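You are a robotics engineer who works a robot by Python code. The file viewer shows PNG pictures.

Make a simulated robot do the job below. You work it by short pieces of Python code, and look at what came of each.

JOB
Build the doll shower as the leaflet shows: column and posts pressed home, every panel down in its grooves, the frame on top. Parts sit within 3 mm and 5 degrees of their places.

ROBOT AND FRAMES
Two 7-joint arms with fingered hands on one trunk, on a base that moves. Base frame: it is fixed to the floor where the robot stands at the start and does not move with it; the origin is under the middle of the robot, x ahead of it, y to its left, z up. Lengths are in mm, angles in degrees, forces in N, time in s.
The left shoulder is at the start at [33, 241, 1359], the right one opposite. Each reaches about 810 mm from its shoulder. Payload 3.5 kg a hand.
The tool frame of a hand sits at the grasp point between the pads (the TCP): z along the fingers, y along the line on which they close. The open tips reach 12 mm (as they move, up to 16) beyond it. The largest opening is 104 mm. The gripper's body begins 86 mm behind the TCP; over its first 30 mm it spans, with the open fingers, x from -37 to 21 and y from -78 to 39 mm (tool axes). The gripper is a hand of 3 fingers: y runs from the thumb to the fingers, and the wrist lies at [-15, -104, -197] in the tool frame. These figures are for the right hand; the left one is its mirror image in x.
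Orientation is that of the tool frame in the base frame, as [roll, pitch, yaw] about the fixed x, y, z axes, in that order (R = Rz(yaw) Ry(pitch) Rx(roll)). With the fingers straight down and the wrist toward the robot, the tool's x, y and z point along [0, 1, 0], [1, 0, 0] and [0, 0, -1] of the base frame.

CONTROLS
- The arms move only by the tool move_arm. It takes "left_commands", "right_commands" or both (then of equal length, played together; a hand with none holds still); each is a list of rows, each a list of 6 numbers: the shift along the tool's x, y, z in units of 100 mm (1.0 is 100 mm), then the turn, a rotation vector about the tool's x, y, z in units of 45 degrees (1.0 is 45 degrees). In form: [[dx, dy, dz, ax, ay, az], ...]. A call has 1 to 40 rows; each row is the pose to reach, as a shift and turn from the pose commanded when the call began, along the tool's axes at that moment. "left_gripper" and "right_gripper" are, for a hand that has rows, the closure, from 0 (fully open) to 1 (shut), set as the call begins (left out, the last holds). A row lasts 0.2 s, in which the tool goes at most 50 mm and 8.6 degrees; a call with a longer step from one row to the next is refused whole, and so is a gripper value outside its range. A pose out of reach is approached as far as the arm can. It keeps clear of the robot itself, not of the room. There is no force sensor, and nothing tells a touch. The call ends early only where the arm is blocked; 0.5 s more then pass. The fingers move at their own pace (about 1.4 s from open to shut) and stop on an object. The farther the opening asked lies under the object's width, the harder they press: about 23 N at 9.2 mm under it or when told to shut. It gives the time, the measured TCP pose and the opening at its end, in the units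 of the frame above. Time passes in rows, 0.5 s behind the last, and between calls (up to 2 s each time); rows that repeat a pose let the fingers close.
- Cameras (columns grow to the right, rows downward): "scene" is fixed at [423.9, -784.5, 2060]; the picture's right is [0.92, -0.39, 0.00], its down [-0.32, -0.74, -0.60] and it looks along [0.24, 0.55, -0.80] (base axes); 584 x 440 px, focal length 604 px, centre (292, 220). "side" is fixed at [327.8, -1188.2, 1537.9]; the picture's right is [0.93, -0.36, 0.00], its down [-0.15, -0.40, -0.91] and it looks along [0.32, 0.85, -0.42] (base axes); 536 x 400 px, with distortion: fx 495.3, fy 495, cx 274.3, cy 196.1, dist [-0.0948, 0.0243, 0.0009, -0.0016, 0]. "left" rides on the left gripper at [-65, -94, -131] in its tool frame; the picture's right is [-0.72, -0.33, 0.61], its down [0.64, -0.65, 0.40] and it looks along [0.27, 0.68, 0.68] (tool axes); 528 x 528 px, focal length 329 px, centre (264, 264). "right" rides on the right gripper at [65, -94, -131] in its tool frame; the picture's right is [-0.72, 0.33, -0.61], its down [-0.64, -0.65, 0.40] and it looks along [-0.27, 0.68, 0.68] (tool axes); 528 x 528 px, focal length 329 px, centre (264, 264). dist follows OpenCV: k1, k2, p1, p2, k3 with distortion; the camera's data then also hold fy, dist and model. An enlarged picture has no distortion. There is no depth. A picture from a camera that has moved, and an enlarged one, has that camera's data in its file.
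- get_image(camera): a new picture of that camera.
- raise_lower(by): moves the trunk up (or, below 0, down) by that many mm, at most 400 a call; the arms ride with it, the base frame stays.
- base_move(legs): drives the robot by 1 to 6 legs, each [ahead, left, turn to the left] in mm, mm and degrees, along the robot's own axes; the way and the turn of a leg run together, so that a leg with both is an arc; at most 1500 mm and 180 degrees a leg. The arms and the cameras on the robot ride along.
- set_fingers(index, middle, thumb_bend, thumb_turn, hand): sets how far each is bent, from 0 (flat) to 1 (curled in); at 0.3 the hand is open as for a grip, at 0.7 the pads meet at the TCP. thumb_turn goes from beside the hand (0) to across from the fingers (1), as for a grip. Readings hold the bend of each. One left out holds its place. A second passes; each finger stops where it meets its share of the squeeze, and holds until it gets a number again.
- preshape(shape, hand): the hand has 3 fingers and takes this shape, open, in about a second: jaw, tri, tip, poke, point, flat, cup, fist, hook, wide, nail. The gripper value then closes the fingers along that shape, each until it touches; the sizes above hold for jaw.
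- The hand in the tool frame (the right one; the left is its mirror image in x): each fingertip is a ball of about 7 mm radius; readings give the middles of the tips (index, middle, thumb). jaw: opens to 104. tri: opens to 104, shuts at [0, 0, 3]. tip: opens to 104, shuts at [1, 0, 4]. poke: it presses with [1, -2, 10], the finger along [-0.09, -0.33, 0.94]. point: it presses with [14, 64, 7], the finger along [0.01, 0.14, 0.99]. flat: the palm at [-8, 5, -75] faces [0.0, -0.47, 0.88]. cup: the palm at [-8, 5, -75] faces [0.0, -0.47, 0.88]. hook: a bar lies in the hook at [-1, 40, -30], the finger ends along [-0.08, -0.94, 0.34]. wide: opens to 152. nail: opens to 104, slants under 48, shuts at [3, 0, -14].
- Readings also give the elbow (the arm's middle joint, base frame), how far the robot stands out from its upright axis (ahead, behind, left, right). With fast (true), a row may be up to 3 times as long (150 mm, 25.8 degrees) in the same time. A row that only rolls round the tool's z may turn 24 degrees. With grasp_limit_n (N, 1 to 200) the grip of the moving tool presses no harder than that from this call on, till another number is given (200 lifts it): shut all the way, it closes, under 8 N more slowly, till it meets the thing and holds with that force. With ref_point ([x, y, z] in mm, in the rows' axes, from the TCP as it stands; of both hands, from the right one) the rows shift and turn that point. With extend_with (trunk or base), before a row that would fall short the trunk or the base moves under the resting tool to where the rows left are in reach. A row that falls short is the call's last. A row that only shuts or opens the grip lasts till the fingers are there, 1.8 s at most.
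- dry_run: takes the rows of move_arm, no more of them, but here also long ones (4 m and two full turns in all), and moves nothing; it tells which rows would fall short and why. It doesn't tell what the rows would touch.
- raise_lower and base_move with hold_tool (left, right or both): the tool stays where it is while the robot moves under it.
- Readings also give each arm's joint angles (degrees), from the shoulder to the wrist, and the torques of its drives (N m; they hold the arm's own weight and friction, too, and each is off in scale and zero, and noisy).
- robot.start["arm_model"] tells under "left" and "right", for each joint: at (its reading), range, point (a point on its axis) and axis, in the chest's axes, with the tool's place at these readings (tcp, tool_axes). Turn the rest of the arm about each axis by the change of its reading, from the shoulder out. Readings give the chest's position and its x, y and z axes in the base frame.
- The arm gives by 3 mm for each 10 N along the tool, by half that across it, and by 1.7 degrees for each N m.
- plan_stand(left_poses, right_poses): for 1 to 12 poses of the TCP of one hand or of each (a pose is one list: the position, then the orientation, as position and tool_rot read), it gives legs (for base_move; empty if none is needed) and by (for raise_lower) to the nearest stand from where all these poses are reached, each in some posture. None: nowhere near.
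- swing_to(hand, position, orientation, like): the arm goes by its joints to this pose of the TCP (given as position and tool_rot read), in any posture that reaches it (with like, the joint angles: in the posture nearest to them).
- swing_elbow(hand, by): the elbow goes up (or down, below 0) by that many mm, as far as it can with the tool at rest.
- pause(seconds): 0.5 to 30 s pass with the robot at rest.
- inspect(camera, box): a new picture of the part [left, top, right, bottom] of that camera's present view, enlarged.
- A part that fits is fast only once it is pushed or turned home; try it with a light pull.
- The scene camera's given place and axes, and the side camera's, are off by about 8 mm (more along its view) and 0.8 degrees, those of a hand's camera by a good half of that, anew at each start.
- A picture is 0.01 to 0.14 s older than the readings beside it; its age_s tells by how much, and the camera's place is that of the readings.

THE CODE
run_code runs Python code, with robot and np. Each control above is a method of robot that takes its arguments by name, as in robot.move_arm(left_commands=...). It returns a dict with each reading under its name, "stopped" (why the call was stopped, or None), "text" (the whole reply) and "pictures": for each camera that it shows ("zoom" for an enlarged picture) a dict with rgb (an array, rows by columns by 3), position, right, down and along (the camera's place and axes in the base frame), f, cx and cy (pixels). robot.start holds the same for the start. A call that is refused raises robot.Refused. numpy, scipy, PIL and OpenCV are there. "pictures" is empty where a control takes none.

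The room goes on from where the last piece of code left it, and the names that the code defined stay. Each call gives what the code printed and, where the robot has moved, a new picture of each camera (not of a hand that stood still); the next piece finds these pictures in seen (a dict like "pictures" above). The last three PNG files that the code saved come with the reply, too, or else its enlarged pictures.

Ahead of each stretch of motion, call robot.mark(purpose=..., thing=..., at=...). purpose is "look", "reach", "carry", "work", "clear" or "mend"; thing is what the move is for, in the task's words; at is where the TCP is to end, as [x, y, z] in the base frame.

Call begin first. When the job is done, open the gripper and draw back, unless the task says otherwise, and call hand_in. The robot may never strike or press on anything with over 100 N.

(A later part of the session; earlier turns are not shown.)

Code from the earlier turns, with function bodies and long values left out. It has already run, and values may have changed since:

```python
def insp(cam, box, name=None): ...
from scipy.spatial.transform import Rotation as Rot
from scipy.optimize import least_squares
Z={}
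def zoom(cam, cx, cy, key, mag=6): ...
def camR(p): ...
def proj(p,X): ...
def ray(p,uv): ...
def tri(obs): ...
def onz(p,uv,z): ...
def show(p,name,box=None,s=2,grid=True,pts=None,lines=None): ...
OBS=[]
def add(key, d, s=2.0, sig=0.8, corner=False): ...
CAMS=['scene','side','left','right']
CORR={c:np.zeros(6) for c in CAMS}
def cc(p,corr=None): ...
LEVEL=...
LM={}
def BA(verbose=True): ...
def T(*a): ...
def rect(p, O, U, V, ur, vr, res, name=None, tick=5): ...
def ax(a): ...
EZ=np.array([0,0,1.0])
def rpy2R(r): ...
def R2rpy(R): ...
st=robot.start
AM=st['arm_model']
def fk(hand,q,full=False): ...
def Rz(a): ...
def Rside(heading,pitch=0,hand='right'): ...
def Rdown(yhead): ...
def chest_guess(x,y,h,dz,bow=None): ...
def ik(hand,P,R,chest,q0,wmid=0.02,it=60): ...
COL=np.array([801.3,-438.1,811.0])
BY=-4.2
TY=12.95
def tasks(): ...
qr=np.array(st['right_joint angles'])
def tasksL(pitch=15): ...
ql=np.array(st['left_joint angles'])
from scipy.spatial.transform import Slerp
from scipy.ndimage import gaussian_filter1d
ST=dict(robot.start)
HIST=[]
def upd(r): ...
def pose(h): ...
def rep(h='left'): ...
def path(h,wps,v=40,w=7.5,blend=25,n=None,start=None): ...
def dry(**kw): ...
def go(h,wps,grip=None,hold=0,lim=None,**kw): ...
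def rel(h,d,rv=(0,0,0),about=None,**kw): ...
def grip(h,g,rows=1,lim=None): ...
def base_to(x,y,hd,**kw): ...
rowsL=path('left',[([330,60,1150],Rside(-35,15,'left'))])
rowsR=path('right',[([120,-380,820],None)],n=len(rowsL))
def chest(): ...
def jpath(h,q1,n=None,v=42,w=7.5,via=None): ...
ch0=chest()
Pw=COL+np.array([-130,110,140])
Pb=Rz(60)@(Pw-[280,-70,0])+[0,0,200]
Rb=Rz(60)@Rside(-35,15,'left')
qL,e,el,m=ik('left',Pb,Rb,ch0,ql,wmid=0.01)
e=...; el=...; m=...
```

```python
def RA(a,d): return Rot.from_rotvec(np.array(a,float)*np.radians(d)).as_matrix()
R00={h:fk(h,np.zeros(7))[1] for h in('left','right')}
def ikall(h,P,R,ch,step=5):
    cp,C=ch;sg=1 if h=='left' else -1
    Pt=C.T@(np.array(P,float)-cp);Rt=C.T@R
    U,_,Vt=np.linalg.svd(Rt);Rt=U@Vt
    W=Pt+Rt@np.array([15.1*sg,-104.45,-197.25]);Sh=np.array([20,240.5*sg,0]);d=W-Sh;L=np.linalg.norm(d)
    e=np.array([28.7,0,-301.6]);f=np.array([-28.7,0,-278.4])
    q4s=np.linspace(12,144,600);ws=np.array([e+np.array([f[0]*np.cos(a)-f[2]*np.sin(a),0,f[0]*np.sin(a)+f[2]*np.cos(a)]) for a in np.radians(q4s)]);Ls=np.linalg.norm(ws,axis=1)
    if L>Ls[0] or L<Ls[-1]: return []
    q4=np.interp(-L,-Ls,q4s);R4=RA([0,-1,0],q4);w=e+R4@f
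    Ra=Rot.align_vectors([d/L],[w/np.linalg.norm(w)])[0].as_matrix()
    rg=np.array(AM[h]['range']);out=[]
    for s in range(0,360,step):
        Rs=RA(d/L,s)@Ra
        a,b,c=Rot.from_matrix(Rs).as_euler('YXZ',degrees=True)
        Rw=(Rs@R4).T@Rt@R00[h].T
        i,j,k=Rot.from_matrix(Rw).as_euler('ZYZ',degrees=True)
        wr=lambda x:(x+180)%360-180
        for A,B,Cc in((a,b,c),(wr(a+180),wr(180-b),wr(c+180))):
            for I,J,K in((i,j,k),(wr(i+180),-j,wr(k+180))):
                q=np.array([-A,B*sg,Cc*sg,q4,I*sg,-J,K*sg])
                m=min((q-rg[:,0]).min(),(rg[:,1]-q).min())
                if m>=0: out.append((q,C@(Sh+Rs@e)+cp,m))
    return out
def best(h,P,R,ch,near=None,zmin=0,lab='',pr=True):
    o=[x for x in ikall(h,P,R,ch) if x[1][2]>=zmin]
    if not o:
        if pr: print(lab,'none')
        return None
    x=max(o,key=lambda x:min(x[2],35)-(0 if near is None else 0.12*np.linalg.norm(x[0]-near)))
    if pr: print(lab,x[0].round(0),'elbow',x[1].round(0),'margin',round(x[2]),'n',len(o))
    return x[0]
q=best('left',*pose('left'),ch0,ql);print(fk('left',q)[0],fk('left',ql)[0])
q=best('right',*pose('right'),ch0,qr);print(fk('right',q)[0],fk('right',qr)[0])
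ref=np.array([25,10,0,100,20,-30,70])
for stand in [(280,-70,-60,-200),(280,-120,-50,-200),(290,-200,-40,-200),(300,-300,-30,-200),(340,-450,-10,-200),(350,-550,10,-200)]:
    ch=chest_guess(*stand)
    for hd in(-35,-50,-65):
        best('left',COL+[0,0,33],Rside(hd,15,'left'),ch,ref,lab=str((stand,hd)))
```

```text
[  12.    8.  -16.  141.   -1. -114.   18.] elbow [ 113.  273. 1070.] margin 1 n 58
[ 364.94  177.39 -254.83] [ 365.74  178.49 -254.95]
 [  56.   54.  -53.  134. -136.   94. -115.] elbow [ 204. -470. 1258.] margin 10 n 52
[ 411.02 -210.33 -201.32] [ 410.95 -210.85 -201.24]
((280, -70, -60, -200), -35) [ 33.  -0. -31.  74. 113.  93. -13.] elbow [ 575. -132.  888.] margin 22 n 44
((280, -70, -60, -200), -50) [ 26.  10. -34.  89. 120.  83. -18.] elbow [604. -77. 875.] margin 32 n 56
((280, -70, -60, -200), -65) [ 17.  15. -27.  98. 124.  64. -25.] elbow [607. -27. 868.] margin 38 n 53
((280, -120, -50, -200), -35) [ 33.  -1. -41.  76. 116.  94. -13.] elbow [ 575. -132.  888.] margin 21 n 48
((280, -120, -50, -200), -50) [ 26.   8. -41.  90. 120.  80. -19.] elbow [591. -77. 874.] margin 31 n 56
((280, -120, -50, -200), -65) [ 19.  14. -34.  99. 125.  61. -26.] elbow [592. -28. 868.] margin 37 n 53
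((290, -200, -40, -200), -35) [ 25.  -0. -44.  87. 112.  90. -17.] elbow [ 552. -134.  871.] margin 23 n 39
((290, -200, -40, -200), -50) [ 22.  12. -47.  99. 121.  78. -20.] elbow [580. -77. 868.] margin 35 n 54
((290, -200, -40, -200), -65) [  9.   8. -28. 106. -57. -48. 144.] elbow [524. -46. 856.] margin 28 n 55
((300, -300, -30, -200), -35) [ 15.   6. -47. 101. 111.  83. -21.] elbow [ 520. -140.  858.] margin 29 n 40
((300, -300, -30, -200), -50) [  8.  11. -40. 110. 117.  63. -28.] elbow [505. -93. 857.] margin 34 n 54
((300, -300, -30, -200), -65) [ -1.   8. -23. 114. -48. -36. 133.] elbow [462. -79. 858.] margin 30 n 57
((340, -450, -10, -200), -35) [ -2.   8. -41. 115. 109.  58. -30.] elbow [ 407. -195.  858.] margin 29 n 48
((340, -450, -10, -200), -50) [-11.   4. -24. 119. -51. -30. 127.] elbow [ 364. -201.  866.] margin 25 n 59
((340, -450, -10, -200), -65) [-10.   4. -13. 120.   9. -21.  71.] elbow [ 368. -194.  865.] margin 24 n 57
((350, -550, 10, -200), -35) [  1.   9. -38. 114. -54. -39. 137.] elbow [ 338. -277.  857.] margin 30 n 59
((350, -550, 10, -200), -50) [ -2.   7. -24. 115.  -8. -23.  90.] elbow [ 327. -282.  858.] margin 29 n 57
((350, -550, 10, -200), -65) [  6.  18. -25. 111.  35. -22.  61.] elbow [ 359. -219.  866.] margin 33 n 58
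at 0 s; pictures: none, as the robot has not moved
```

```python
SC=(335,-460,-5)
Pw=COL+np.array([-110,125,130]);Pb=Rz(-SC[2])@(Pw-[SC[0],SC[1],0])+[0,0,200];Rb=Rz(-SC[2])@Rside(-50,15,'left');print(Pb)
best('left',Pb,Rb,ch0,ql,lab='a')
Pb=np.array([400,130,1140.]);
qL=best('left',Pb,Rb,ch0,np.array([0,10,-20,120,-20,-30,90]),lab='b')
for q in ([-25,15,-10,50,-120,25,-116],[-30,15,-5,45,-120,25,-116],[-35,15,0,55,-120,25,-116]):
    P,R,pts,_=fk('right',q,True);print(ch0[1]@P+ch0[0],R2rpy(R),pts[3],pts[5])
qR=[-30,17,-5,45,-120,25,-116]
rowsR=jpath('right',qR);rowsL=jpath('left',qL);print(len(rowsR),len(rowsL))
n=max(len(rowsR),len(rowsL));rowsR=jpath('right',qR,n=n);rowsL=jpath('left',qL,n=n)
for h,rows in(('left',rowsL),('right',rowsR)):
    P,R=pose(h);print(h,[(P+R@np.array(r[:3])*100).round(0).tolist() for r in rows[::3]])
dry(left=rowsL,right=rowsR);
```

```text
[ 342.14  177.39 1141.  ]
a none
b [-21.   6. -15. 142. -14. -40.  93.] elbow [ -61.  266. 1073.] margin 2 n 51
[  37.19 -249.19  614.37] [-127.77   -1.52  -13.66] [ -78.   -313.76 -277.17] [  10.14 -333.11 -542.15]
[ -52.82 -288.61  610.6 ] [-133.42    5.67  -19.  ] [-101.17 -316.16 -267.18] [ -55.75 -357.52 -540.28]
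[ -23.66 -301.27  630.43] [-132.17   -0.2   -21.06] [-123.54 -318.58 -255.13] [ -51.73 -366.01 -521.51]
25 15
left [[369.0, 176.0, 1092.0], [381.0, 167.0, 1089.0], [393.0, 158.0, 1088.0], [402.0, 151.0, 1091.0], [409.0, 144.0, 1097.0], [412.0, 139.0, 1105.0], [411.0, 135.0, 1117.0], [405.0, 131.0, 1131.0], [399.0, 129.0, 1140.0]]
right [[419.0, -208.0, 1139.0], [438.0, -186.0, 1068.0], [438.0, -181.0, 973.0], [404.0, -197.0, 865.0], [336.0, -224.0, 769.0], [244.0, -253.0, 695.0], [137.0, -279.0, 644.0], [21.0, -300.0, 617.0], [-51.0, -310.0, 612.0]]
dry: every row is in reach
left fingertips at the last pose, as now bent (base frame): [[444.0, 168.0, 1144.0], [442.0, 171.0, 1127.0], [359.0, 87.0, 1139.0]]
right fingertips at the last pose, as now bent (base frame): [[-63.0, -348.0, 568.0], [-79.0, -343.0, 569.0], [-32.0, -271.0, 651.0]]
at 0 s; pictures: scene, side
```

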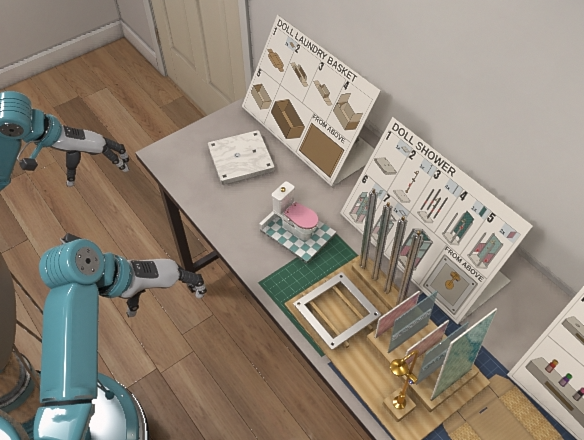

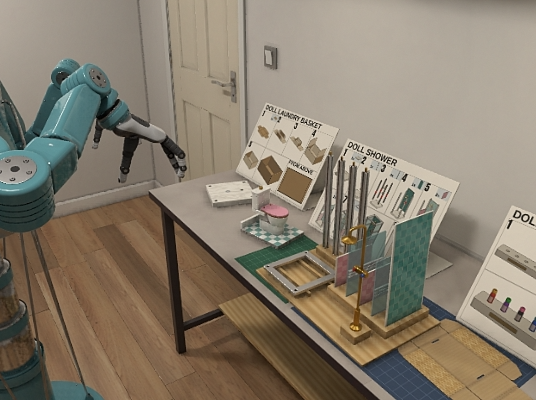

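```python
SC=(280,-460,-5)
qL=best('left',[435,160,1130.],Rb,ch0,np.array([0,10,-20,120,-20,-30,90]),lab='b')
qR=[-30,20,-5,60,-120,25,-116]
n=len(jpath('right',qR));rowsR=jpath('right',qR,n=n);rowsL=jpath('left',qL,n=n)
r=dry(left=rowsL,right=rowsR)
if 'every row' in r['text']:
    robot.mark(purpose='reach',thing='column',at=[722,-338,930])
    upd(robot.move_arm(left_commands=rowsL,right_commands=rowsR,left_gripper=0.58));rep();rep('right')
    d,t=base_to(*SC)
    upd(robot.base_move(legs=[[280.0,-460.0,-5.0]]));rep()
```

```text
b [-15.  12. -10. 136.  -7. -39.  96.] elbow [ -28.  299. 1069.] margin 8 n 48
dry: every row is in reach
left fingertips at the last pose, as now bent (base frame): [[479.0, 198.0, 1134.0], [477.0, 201.0, 1117.0], [394.0, 117.0, 1129.0]]
right fingertips at the last pose, as now bent (base frame): [[70.0, -345.0, 597.0], [54.0, -341.0, 593.0], [72.0, -268.0, 685.0]]
t 5.0 left [436.1, 160.4, 1129.0] [179.6, 74.9, 134.6] w 43.5 
  q [-15.1, 12.5, -10.3, 135.9, -7.3, -39.5, 96.2] tq [3.29, 0.6, 0.92, 5.04, -0.29, 0.89, -0.06] elbow [-25.9, 300.0, 1066.3] 
  tips [[-6.1, 28.8, 4.2], [10.9, 28.5, 3.8], [-0.4, -28.9, 3.1]] base [1.0, 3.0, 0.3] chest [13.6, 0.3, 1359.2] [0.0377, 0.0, 0.9993]
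t 5.0 right [67.9, -306.3, 641.3] [-130.8, -6.1, -13.5] w 103.5 
  q [-23.8, 34.7, -37.1, 60.5, -121.2, 9.9, -85.2] tq [-3.13, 6.08, 1.06, 1.57, 0.03, -0.21, -0.03] elbow [-58.4, -397.1, 1117.0] 
  tips [[6.1, 58.4, 3.5], [-10.5, 59.2, 4.1], [0.0, -58.7, 2.0]] base [1.0, 3.0, 0.3] chest [13.6, 0.3, 1359.2] [0.0377, 0.0, 0.9993]
t 8.0 left [704.9, -345.2, 1129.1] [179.3, 74.7, 129.9] w 43.5 
  q [-15.1, 12.4, -10.4, 136.0, -7.4, -39.6, 96.1] tq [2.73, 1.18, 1.14, 4.97, -0.39, 0.91, -0.02] elbow [252.9, -167.2, 1067.4] 
  tips [[-6.1, 28.8, 4.2], [10.9, 28.5, 3.8], [-0.4, -28.9, 3.1]] base [257.4, -465.7, -4.6] chest [272.7, -472.1, 1358.3] [0.0377, -0.0045, 0.9993]
at 8 s; pictures: scene, right, left, side
```

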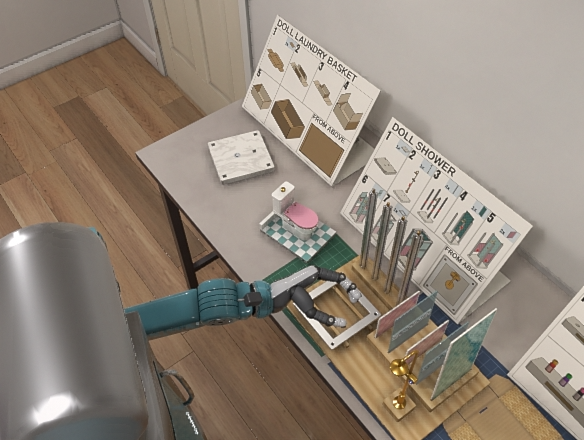

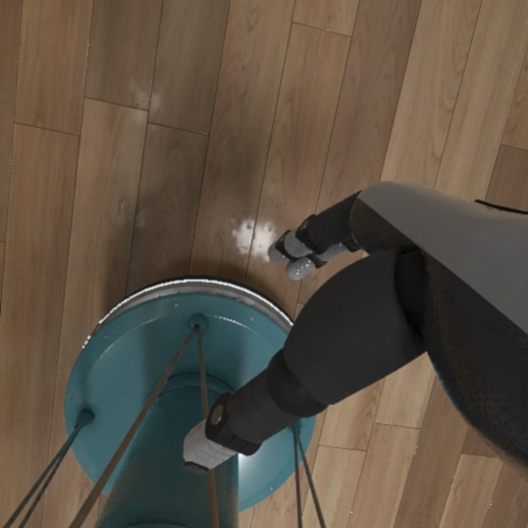

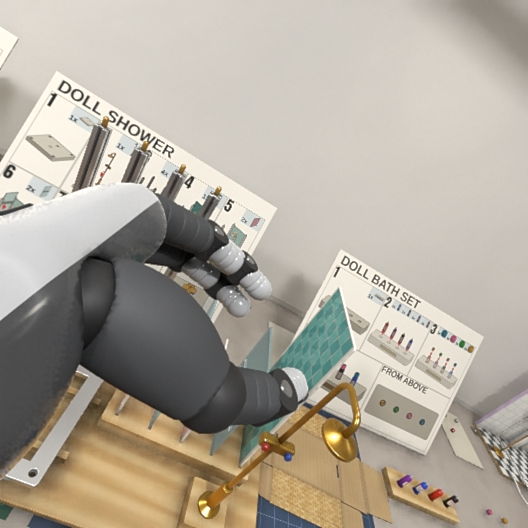

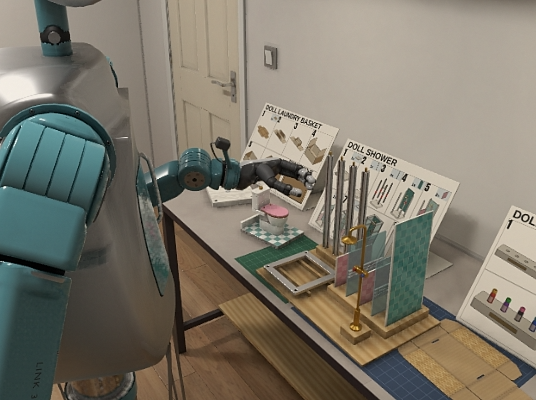

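```python
def zoom_at(cam,X,key,mag=6):
    p=dict(seen[cam]) if cam in seen else None
    if cam in('scene','side'): p=dict(robot.start['pictures'][cam])
    else: p=dict(robot.get_image(camera=cam)['pictures'][cam])
    p['cam']=cam
    uv=proj(cc(p),X)[0]
    if cam=='side':
        x=(uv-[p['cx'],p['cy']])/p['f'];r2=x@x;uv=x*(1-0.0948*r2+0.0243*r2*r2)*p['f']+[p['cx'],p['cy']]
    return zoom(cam,uv[0],uv[1],key,mag)
def over(key,name,names=None,s=2,lines=None,pts=None,box=None):
    p=cc(Z[key]);L=[]
    if names: L+=list(proj(p,np.array([LM[n] for n in names])))
    if pts is not None: L+=list(proj(p,np.array(pts)))
    ln=None if lines is None else [proj(p,np.array(l)) for l in lines]
    return show(Z[key],name,s=s,pts=L,lines=ln,box=box)
zoom('left',162,157,'l1_p',4);zoom('left',280,440,'l1_c',3);zoom('left',50,460,'l1_f',5)
over('l1_p','a1.png',['P1','P2','P3','P4']);over('l1_c','a2.png',['blue'],pts=[[801.32,-438.08,860.39],[759.56,-447.49,1056.71]]);over('l1_f','a3.png',['fFR','iFR','iBR']);
for k,ns in(('l1_p',['P1','P2','P3','P4']),('l1_c',['blue']),('l1_f',['fFR','iFR'])): print(k,2*proj(cc(Z[k]),np.array([LM[n] for n in ns])))
```

```text
l1_p [[ 84.46 195.05]
 [400.96 392.46]
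 [700.73 579.92]
 [985.65 757.94]]
l1_c [[573.73 612.74]]
l1_f [[337.35 606.51]
 [314.1  490.22]]
at 8 s; pictures: a1.png, a2.png, a3.png
```

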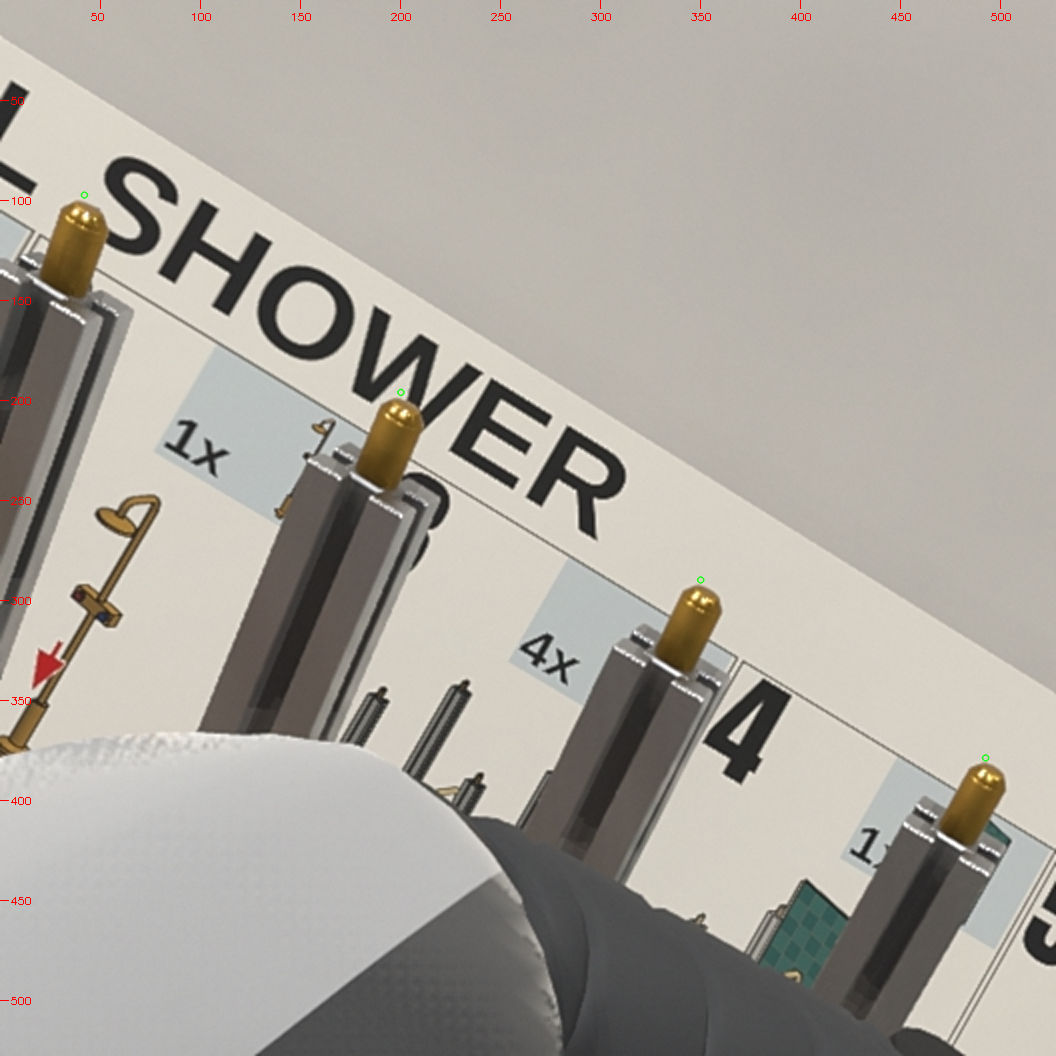

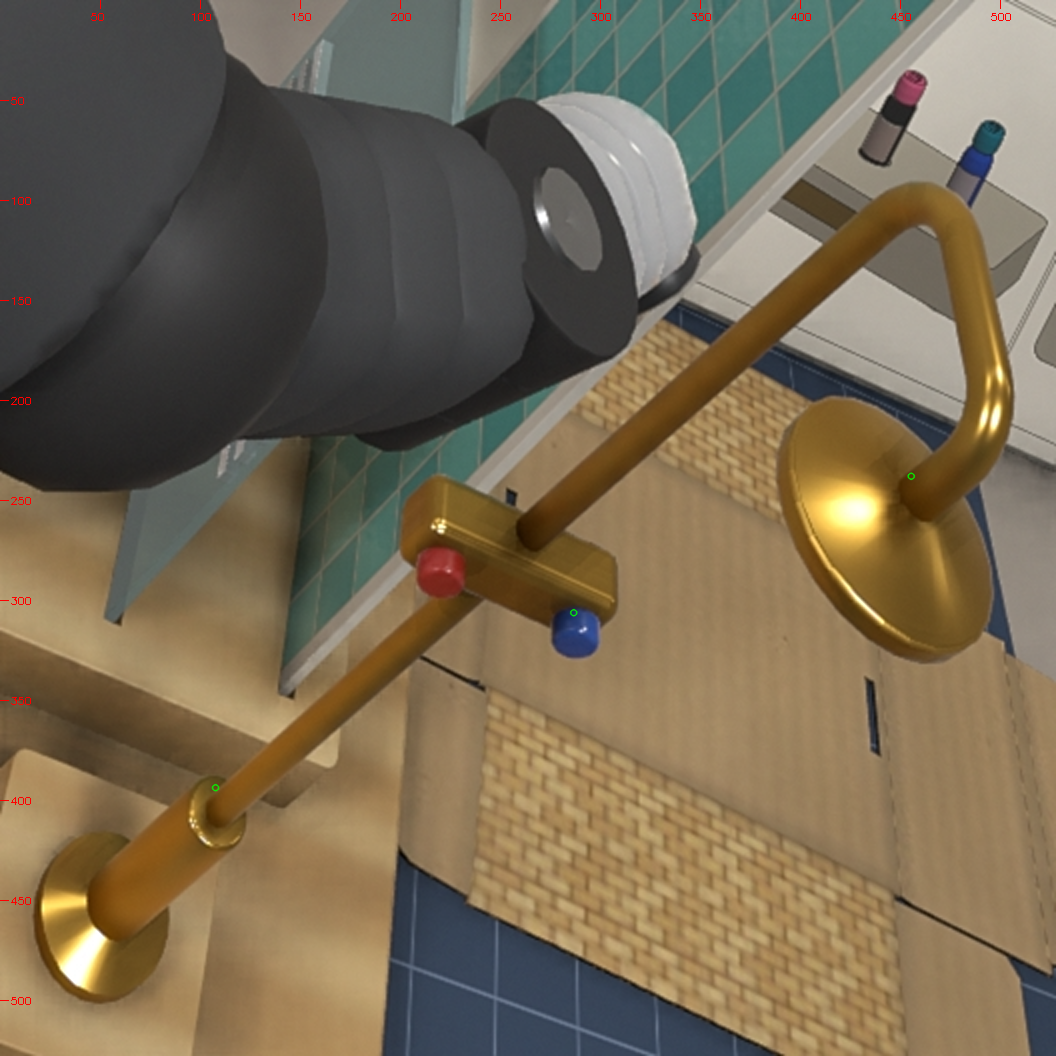

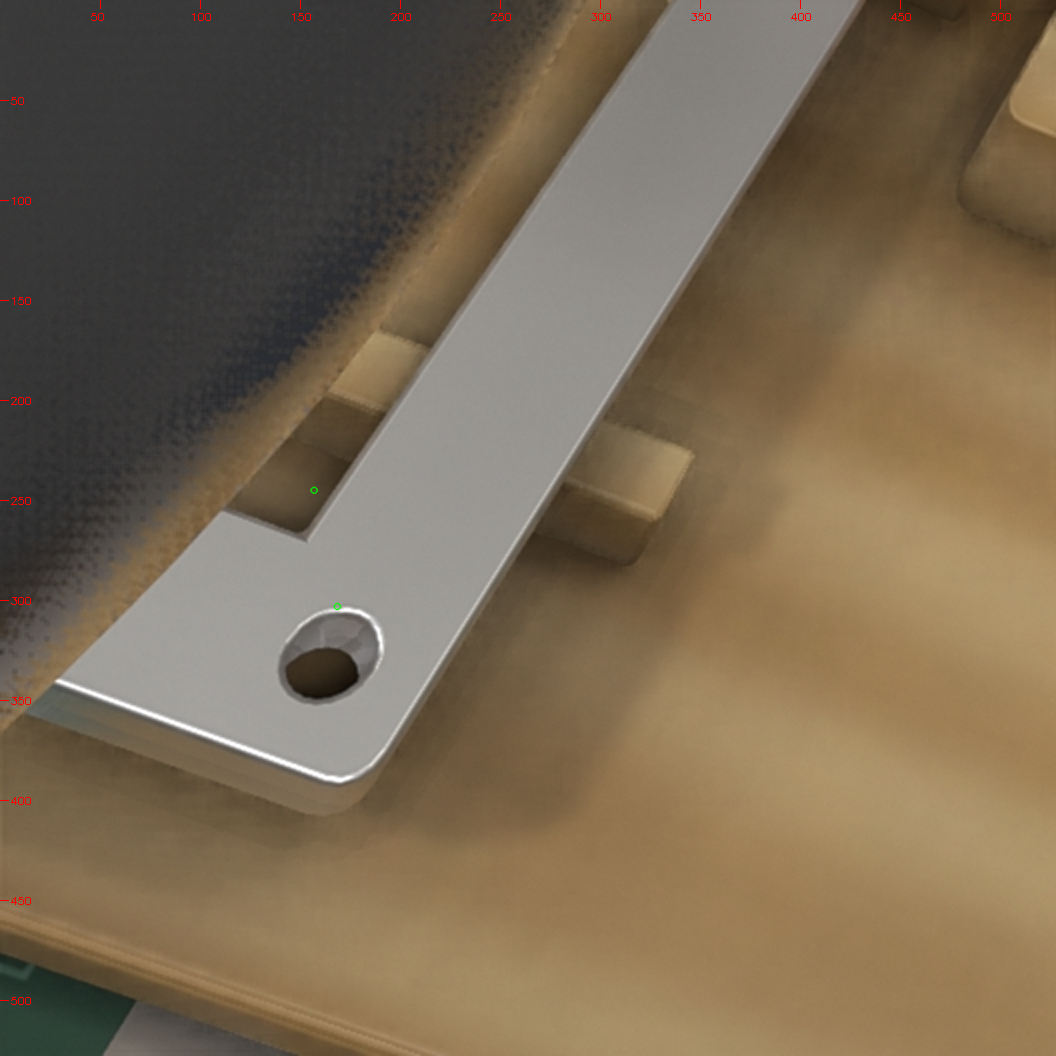

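```python
add('l1_p',dict(P1=(83,226),P2=(398,422),P3=(698,609),P4=(984,785)),sig=1.5)
add('l1_c',dict(blue=(575,632),slv=(216,813),head=(925,497),valve=(533,533)),sig=1.5)
add('l1_f',dict(fFR=(331,655),iFR=(306,541)))
add('sc_p2',dict(slv=(147,767),head=(122,527),valve=(209,588)),sig=1.5);add('sd_p2',dict(slv=(409,387)),sig=1.5);add('sd_p1',dict(head=(348,180),valve=(492,556)),sig=1.5)
SHOT={}
def shotid(p): return (p['cam'],tuple(np.round(p['position'],1))) if p['cam'] in('left','right') else None
def cc(p,corr=None,shot=None):
    c=(corr or CORR)[p['cam']]
    sid=shotid(p);sh=SHOT if shot is None else shot
    if sid in sh: c=c+sh[sid]
    R=camR(p);U,_,Vt=np.linalg.svd(R);R=U@Vt
    q=dict(p);q['position']=np.array(p['position'])+c[:3]@R
    q['right'],q['down'],q['along']=Rot.from_rotvec(np.radians(c[3:])).as_matrix().T@R
    return q
from scipy.sparse import lil_matrix
def BA(verbose=1):
    names=sorted({o[0] for o in OBS});keys=sorted({o[1] for o in OBS})
    sids=sorted({shotid(Z[k]) for k in keys}-{None})
    for n in names:
        if n not in LM:
            ob=[(cc(Z[k]),uv) for nn,k,uv,s in OBS if nn==n]
            LM[n]=tri(ob)[0] if len(ob)>1 else onz(ob[0][0],ob[0][1],800)
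    nl=len(names);ix={n:i for i,n in enumerate(names)}
    G={k:(np.array([ix[o[0]] for o in OBS if o[1]==k]),np.array([o[2] for o in OBS if o[1]==k]),np.array([o[3] for o in OBS if o[1]==k])[:,None]) for k in keys}
    x0=np.r_[np.concatenate([CORR[c] for c in CAMS]),np.concatenate([LM[n] for n in names]),np.concatenate([SHOT.get(s,np.zeros(6)) for s in sids])]
    def un(x):
        return {c:x[6*i:6*i+6] for i,c in enumerate(CAMS)},x[24:24+3*nl].reshape(-1,3),{s:x[24+3*nl+6*i:30+3*nl+6*i] for i,s in enumerate(sids)}
    def res(x,split=False):
        corr,L,sh=un(x)
        r={k:(proj(cc(Z[k],corr,sh),L[G[k][0]])-G[k][1])/G[k][2] for k in keys}
        if split: return r
        r=[v.ravel() for v in r.values()]
        for c in CAMS:
            sp,sa=(6,0.6) if c in('scene','side') else (3,0.35)
            r+=[corr[c][:3]/sp,corr[c][3:]/sa]
        for s in sids: r+=[sh[s][:3]/0.4,sh[s][3:]/0.12]
        for g in LEVEL:
            z=np.array([L[ix[n]][2] for n in g]);r+=[(z-z.mean())/0.15]
        return np.concatenate(r)
    s=least_squares(res,x0,loss='soft_l1',f_scale=2,max_nfev=25)
    corr,L,sh=un(s.x);CORR.update(corr);SHOT.update(sh)
    for n in names: LM[n]=L[ix[n]]
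    if verbose:
        for c in CAMS: print(c,CORR[c])
        for k in sids: print(k[0],np.array(k[1]),SHOT[k])
        for n in (names if verbose>1 else ['hA','hB','hC','hD','hE','P1','P4','slv','fFR']): print(n,LM[n])
        for k,r in res(s.x,True).items():
            for i,rr,sg in zip(G[k][0],r,G[k][2]):
                if np.linalg.norm(rr)>2.2: print('big',names[i],k,rr*sg)
        print('cost',s.cost,len(OBS))
BA()
robot.mark(purpose='reach',thing='column',at=[705,-345,929])
upd(robot.raise_lower(by=-200));rep();rep('right');print(ST['trunk travel left (down, up)'],ST['stands out'])
```

```text
scene [-1.76 -0.41 -0.74  0.69 -0.58  0.28]
side [-4.69 -4.14 -3.67 -0.15 -0.21 -0.49]
left [ 1.17 -2.03  4.29 -0.22  0.08  0.12]
right [ 0.78  1.03 -0.95  0.14 -0.1   0.31]
left [ 274.3  112.6 1223.2] [ 0.02 -0.01  0.09 -0.08 -0.04 -0.04]
left [ 561.5 -323.4 1225.8] [ 0.   -0.02 -0.03  0.05  0.05  0.06]
right [ 323.9 -145.1 1273.4] [ 0.01  0.02 -0.02  0.02 -0.01  0.03]
hA [684.59 447.65 801.12]
hB [812.04 437.94 801.13]
hC [802.28 310.12 801.13]
hD [674.81 319.46 801.14]
hE [785.36 375.62 801.13]
P1 [ 886.93 -102.23 1099.12]
P4 [ 916.8  -233.61 1099.15]
slv [ 800.79 -439.72  859.93]
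fFR [ 729.97 -260.36  808.4 ]
cost 16.29376983777741 115
t 10.9 left [704.2, -343.5, 928.8] [179.3, 74.9, 129.8] w 43.5 
  q [-19.8, -4.3, -2.4, 143.4, 9.7, -36.9, 66.6] tq [0.23, -0.26, -0.75, 4.9, 0.15, 1.06, -0.02] elbow [232.8, -248.5, 882.9] 
  tips [[-6.1, 28.8, 4.2], [10.9, 28.5, 3.8], [-0.4, -28.9, 3.1]] base [255.0, -470.2, -4.4] chest [319.4, -474.4, 1159.4] [0.1678, -0.0132, 0.9857]
t 10.9 right [302.7, -780.5, 442.8] [-130.8, -6.2, -17.8] w 103.5 
  q [-20.6, 35.6, -39.6, 60.4, -113.7, 3.8, -91.6] tq [-3.92, 6.44, 0.08, 1.18, 0.13, -0.29, -0.13] elbow [195.9, -867.2, 923.1] 
  tips [[6.1, 58.4, 3.5], [-10.5, 59.2, 4.1], [0.0, -58.7, 2.0]] base [255.0, -470.2, -4.4] chest [319.4, -474.4, 1159.4] [0.1678, -0.0132, 0.9857]
[-253.0, 501.0] [470.0, 240.0, 297.0, 475.0]
at 11 s; pictures: scene, right, left, side
```

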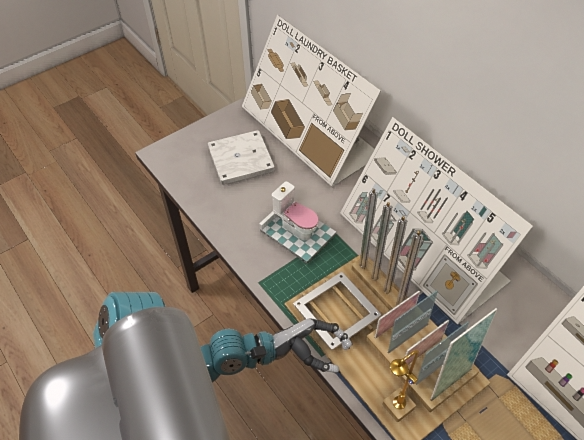

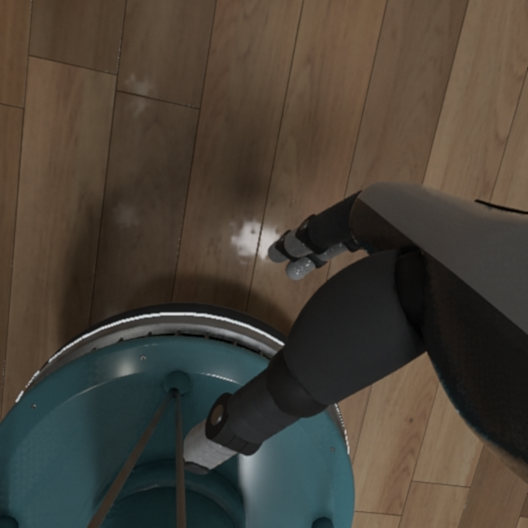

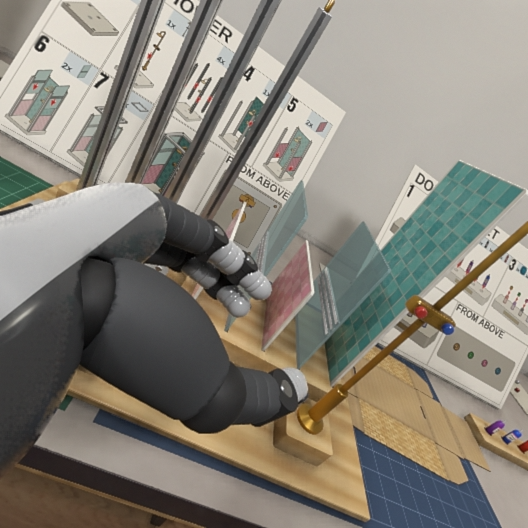

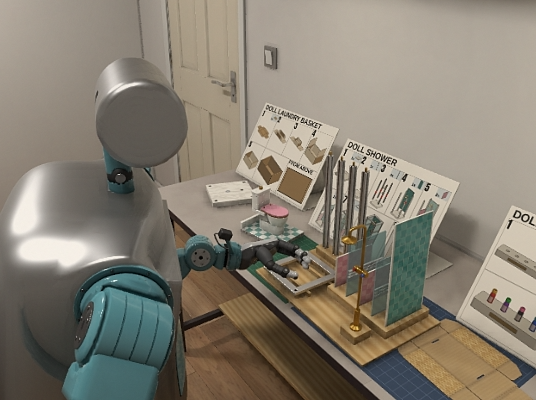

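```python
zoom('left',375,365,'l2_c',3);zoom('left',320,275,'l2_g',3);zoom('left',240,210,'l2_leaf',6)
over('l2_c','a1.png',['blue','slv','valve','gBF']);show(Z['l2_g'],'a2.png');show(Z['l2_leaf'],'a3.png')
print(2*proj(cc(Z['l2_c']),np.array([LM[n] for n in ['blue','slv','valve','gBF']])))
```

```text
[[961.64 298.1 ]
 [327.37 666.15]
 [893.92 169.15]
 [266.23 646.17]]
at 11 s; pictures: a1.png, a2.png, a3.png
```

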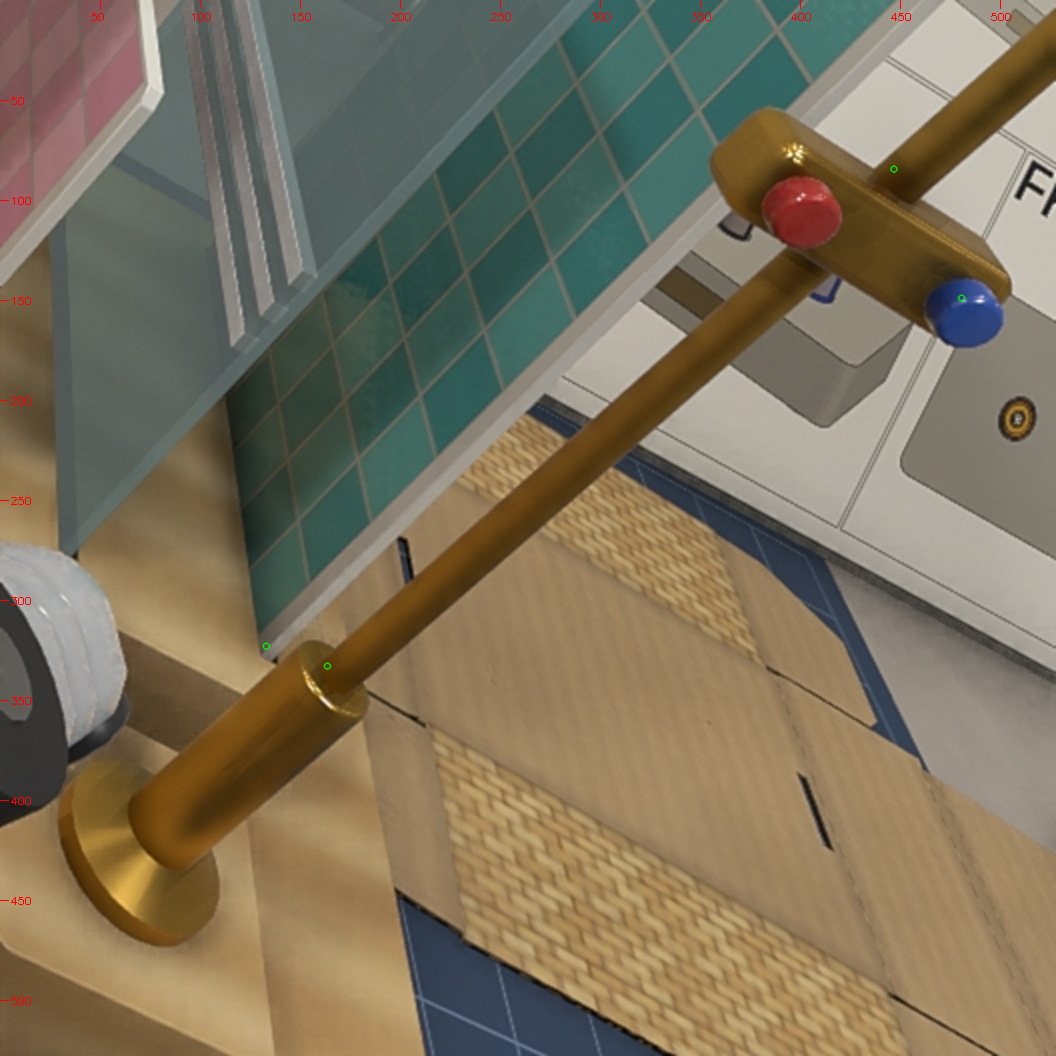

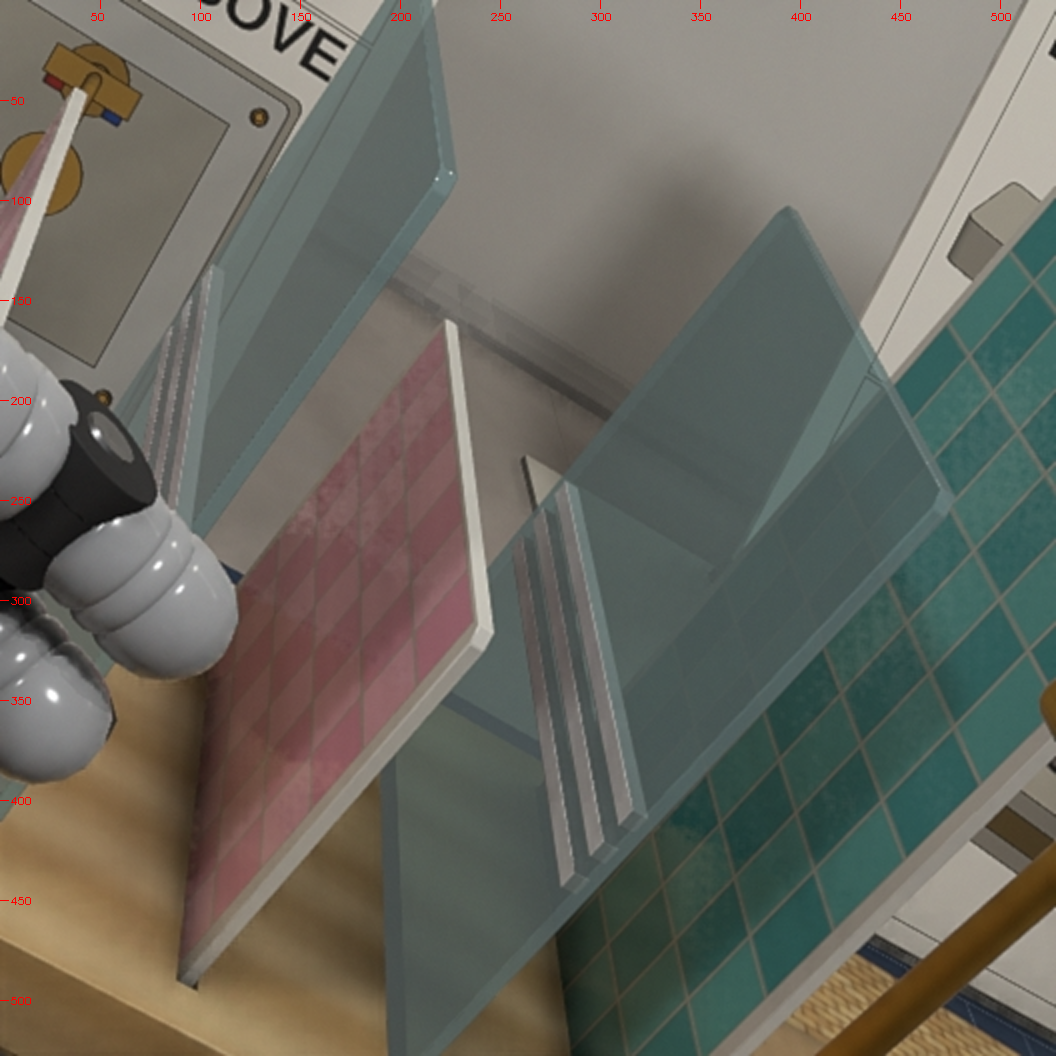

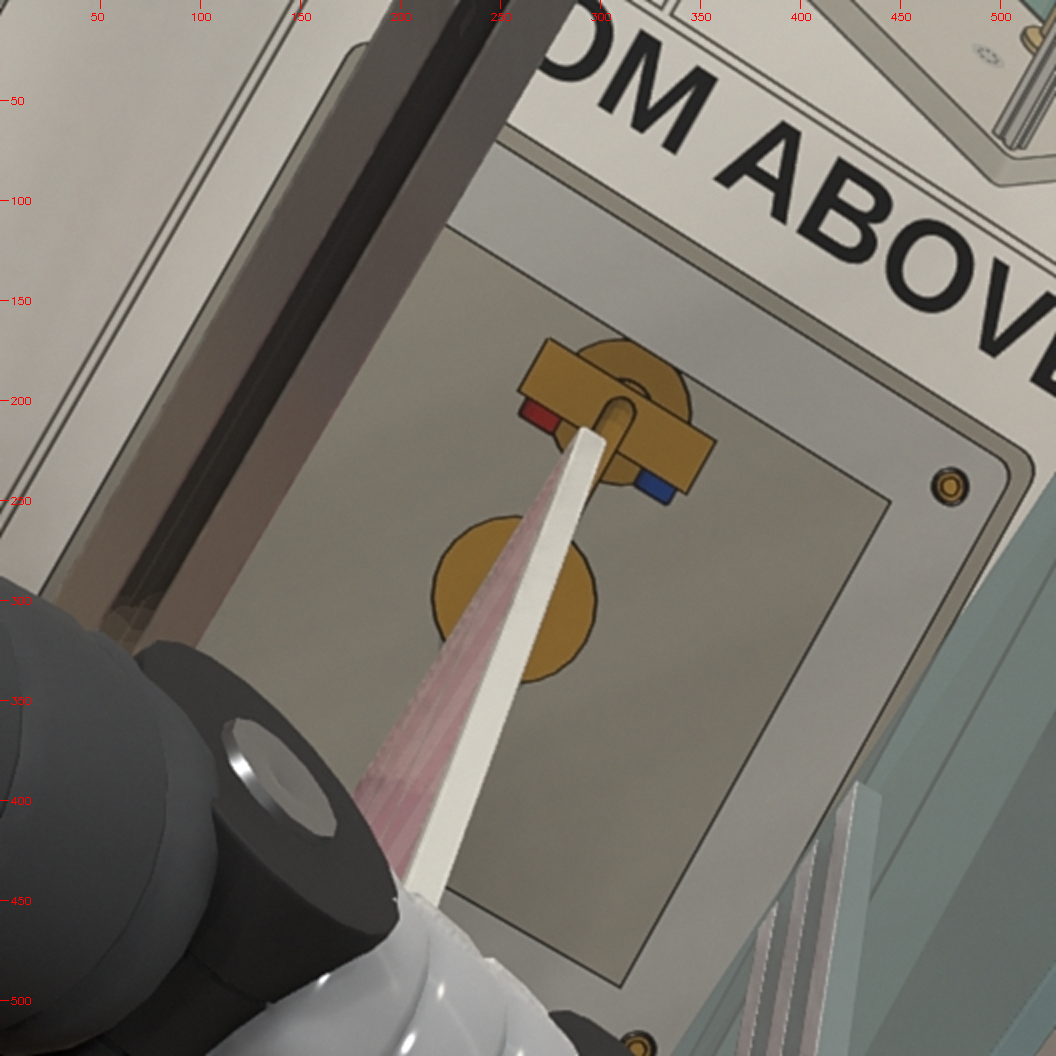

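```python
add('l2_c',dict(blue=(965,313),slv=(333,681),valve=(895,187),gBF=(268,655)),sig=1.5)
BA(0);print(LM['slv'],SHOT)
Rg=Rside(-50,15,'left')
Pg=np.array([*LM['slv'][:2],844.5])-Rg@np.array([0,0,3.5])
pre=Pg-Rg[:,2]*50+[0,0,5]
rows=path('left',[(pre,Rg),(Pg,Rg)],v=25);dry(left=rows)
robot.mark(purpose='reach',thing='column',at=Pg.round(0).tolist())
upd(robot.move_arm(left_commands=rows));rep();print(Pg)
```

```text
[ 801.35 -441.38  859.18] {('left', (np.float64(274.3), np.float64(112.6), np.float64(1223.2))): array([ 0.03,  0.01,  0.07, -0.06, -0.05, -0.01]), ('left', (np.float64(561.5), np.float64(-323.4), np.float64(1225.8))): array([ 0.03,  0.16, -0.03, -0.04,  0.09,  0.04]), ('right', (np.float64(323.9), np.float64(-145.1), np.float64(1273.4))): array([ 0.02,  0.02, -0.01,  0.01, -0.01,  0.03]), ('left', (np.float64(560.0), np.float64(-321.2), np.float64(1026.0))): array([-0.04, -0.21,  0.03,  0.08, -0.03, -0.02])}
dry: every row is in reach
left fingertips at the last pose, as now bent (base frame): [[825.0, -425.0, 850.0], [822.0, -421.0, 834.0], [779.0, -460.0, 845.0]]
t 13.1 left [798.8, -438.9, 844.9] [179.6, 74.9, 129.6] w 43.5 
  q [0.2, -3.6, -17.0, 109.3, -24.2, -24.2, 98.6] tq [5.18, -3.19, -0.87, 5.31, -0.17, 0.85, -0.08] elbow [333.6, -261.8, 856.8] 
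  tips [[-6.1, 28.8, 4.2], [10.9, 28.5, 3.8], [-0.4, -28.9, 3.1]] base [255.1, -470.2, -4.4] chest [318.0, -473.4, 1160.3] [0.1669, -0.013, 0.9859]
[ 799.18 -438.79  845.41]
at 13 s; pictures: scene, left, side
```

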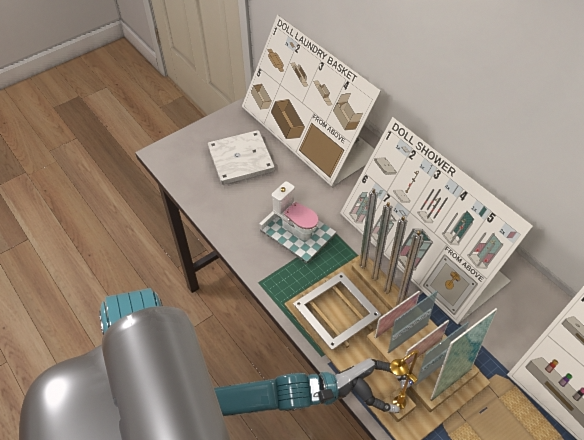

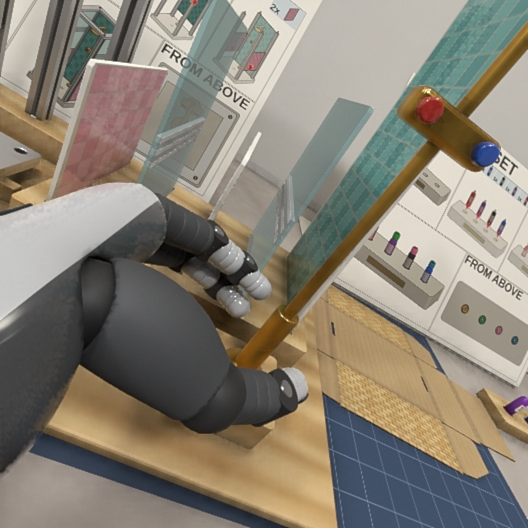

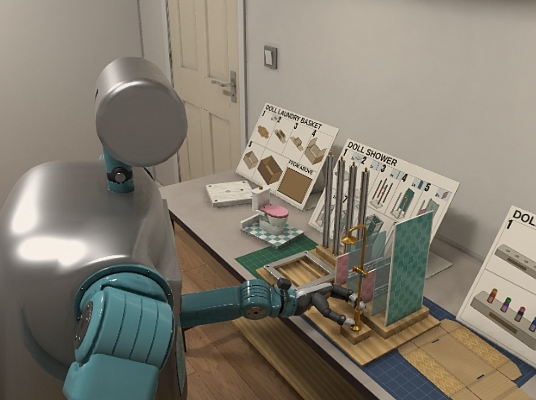

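```python
def tips(h='left'):
    P,R=pose(h);return P+np.array(ST[h+'_fingertips'])@R.T
def circ(p,X,r,n=24):
    q=cc(p);c=proj(q,X)[0];d=(np.array(X)-q['position'])@np.array(q['along'])
    o,dd=ray(q,c);a=np.cross(dd,EZ);a/=np.linalg.norm(a);b=np.cross(dd,a)
    P=[np.array(X)+r*(a*np.cos(t)+b*np.sin(t)) for t in np.linspace(0,2*np.pi,n+1)]
    return [[P[i],P[i+1]] for i in range(n)]
def tiplines(key,h='left',r=7): return sum([circ(Z[key],t,r) for t in tips(h)],[])
X=pose('left')[0]
for cam,key,nm in(('scene','sc3','a1.png'),('side','sd3','a2.png'),('left','l3','a3.png')):
    zoom_at(cam,X,key,6 if cam!='left' else 3.5);over(key,nm,['slv'],lines=tiplines(key))
print(2*proj(cc(Z['l3']),LM['slv']))
```

```text
[[673.3  398.49]]
at 13 s; pictures: a1.png, a2.png, a3.png
```

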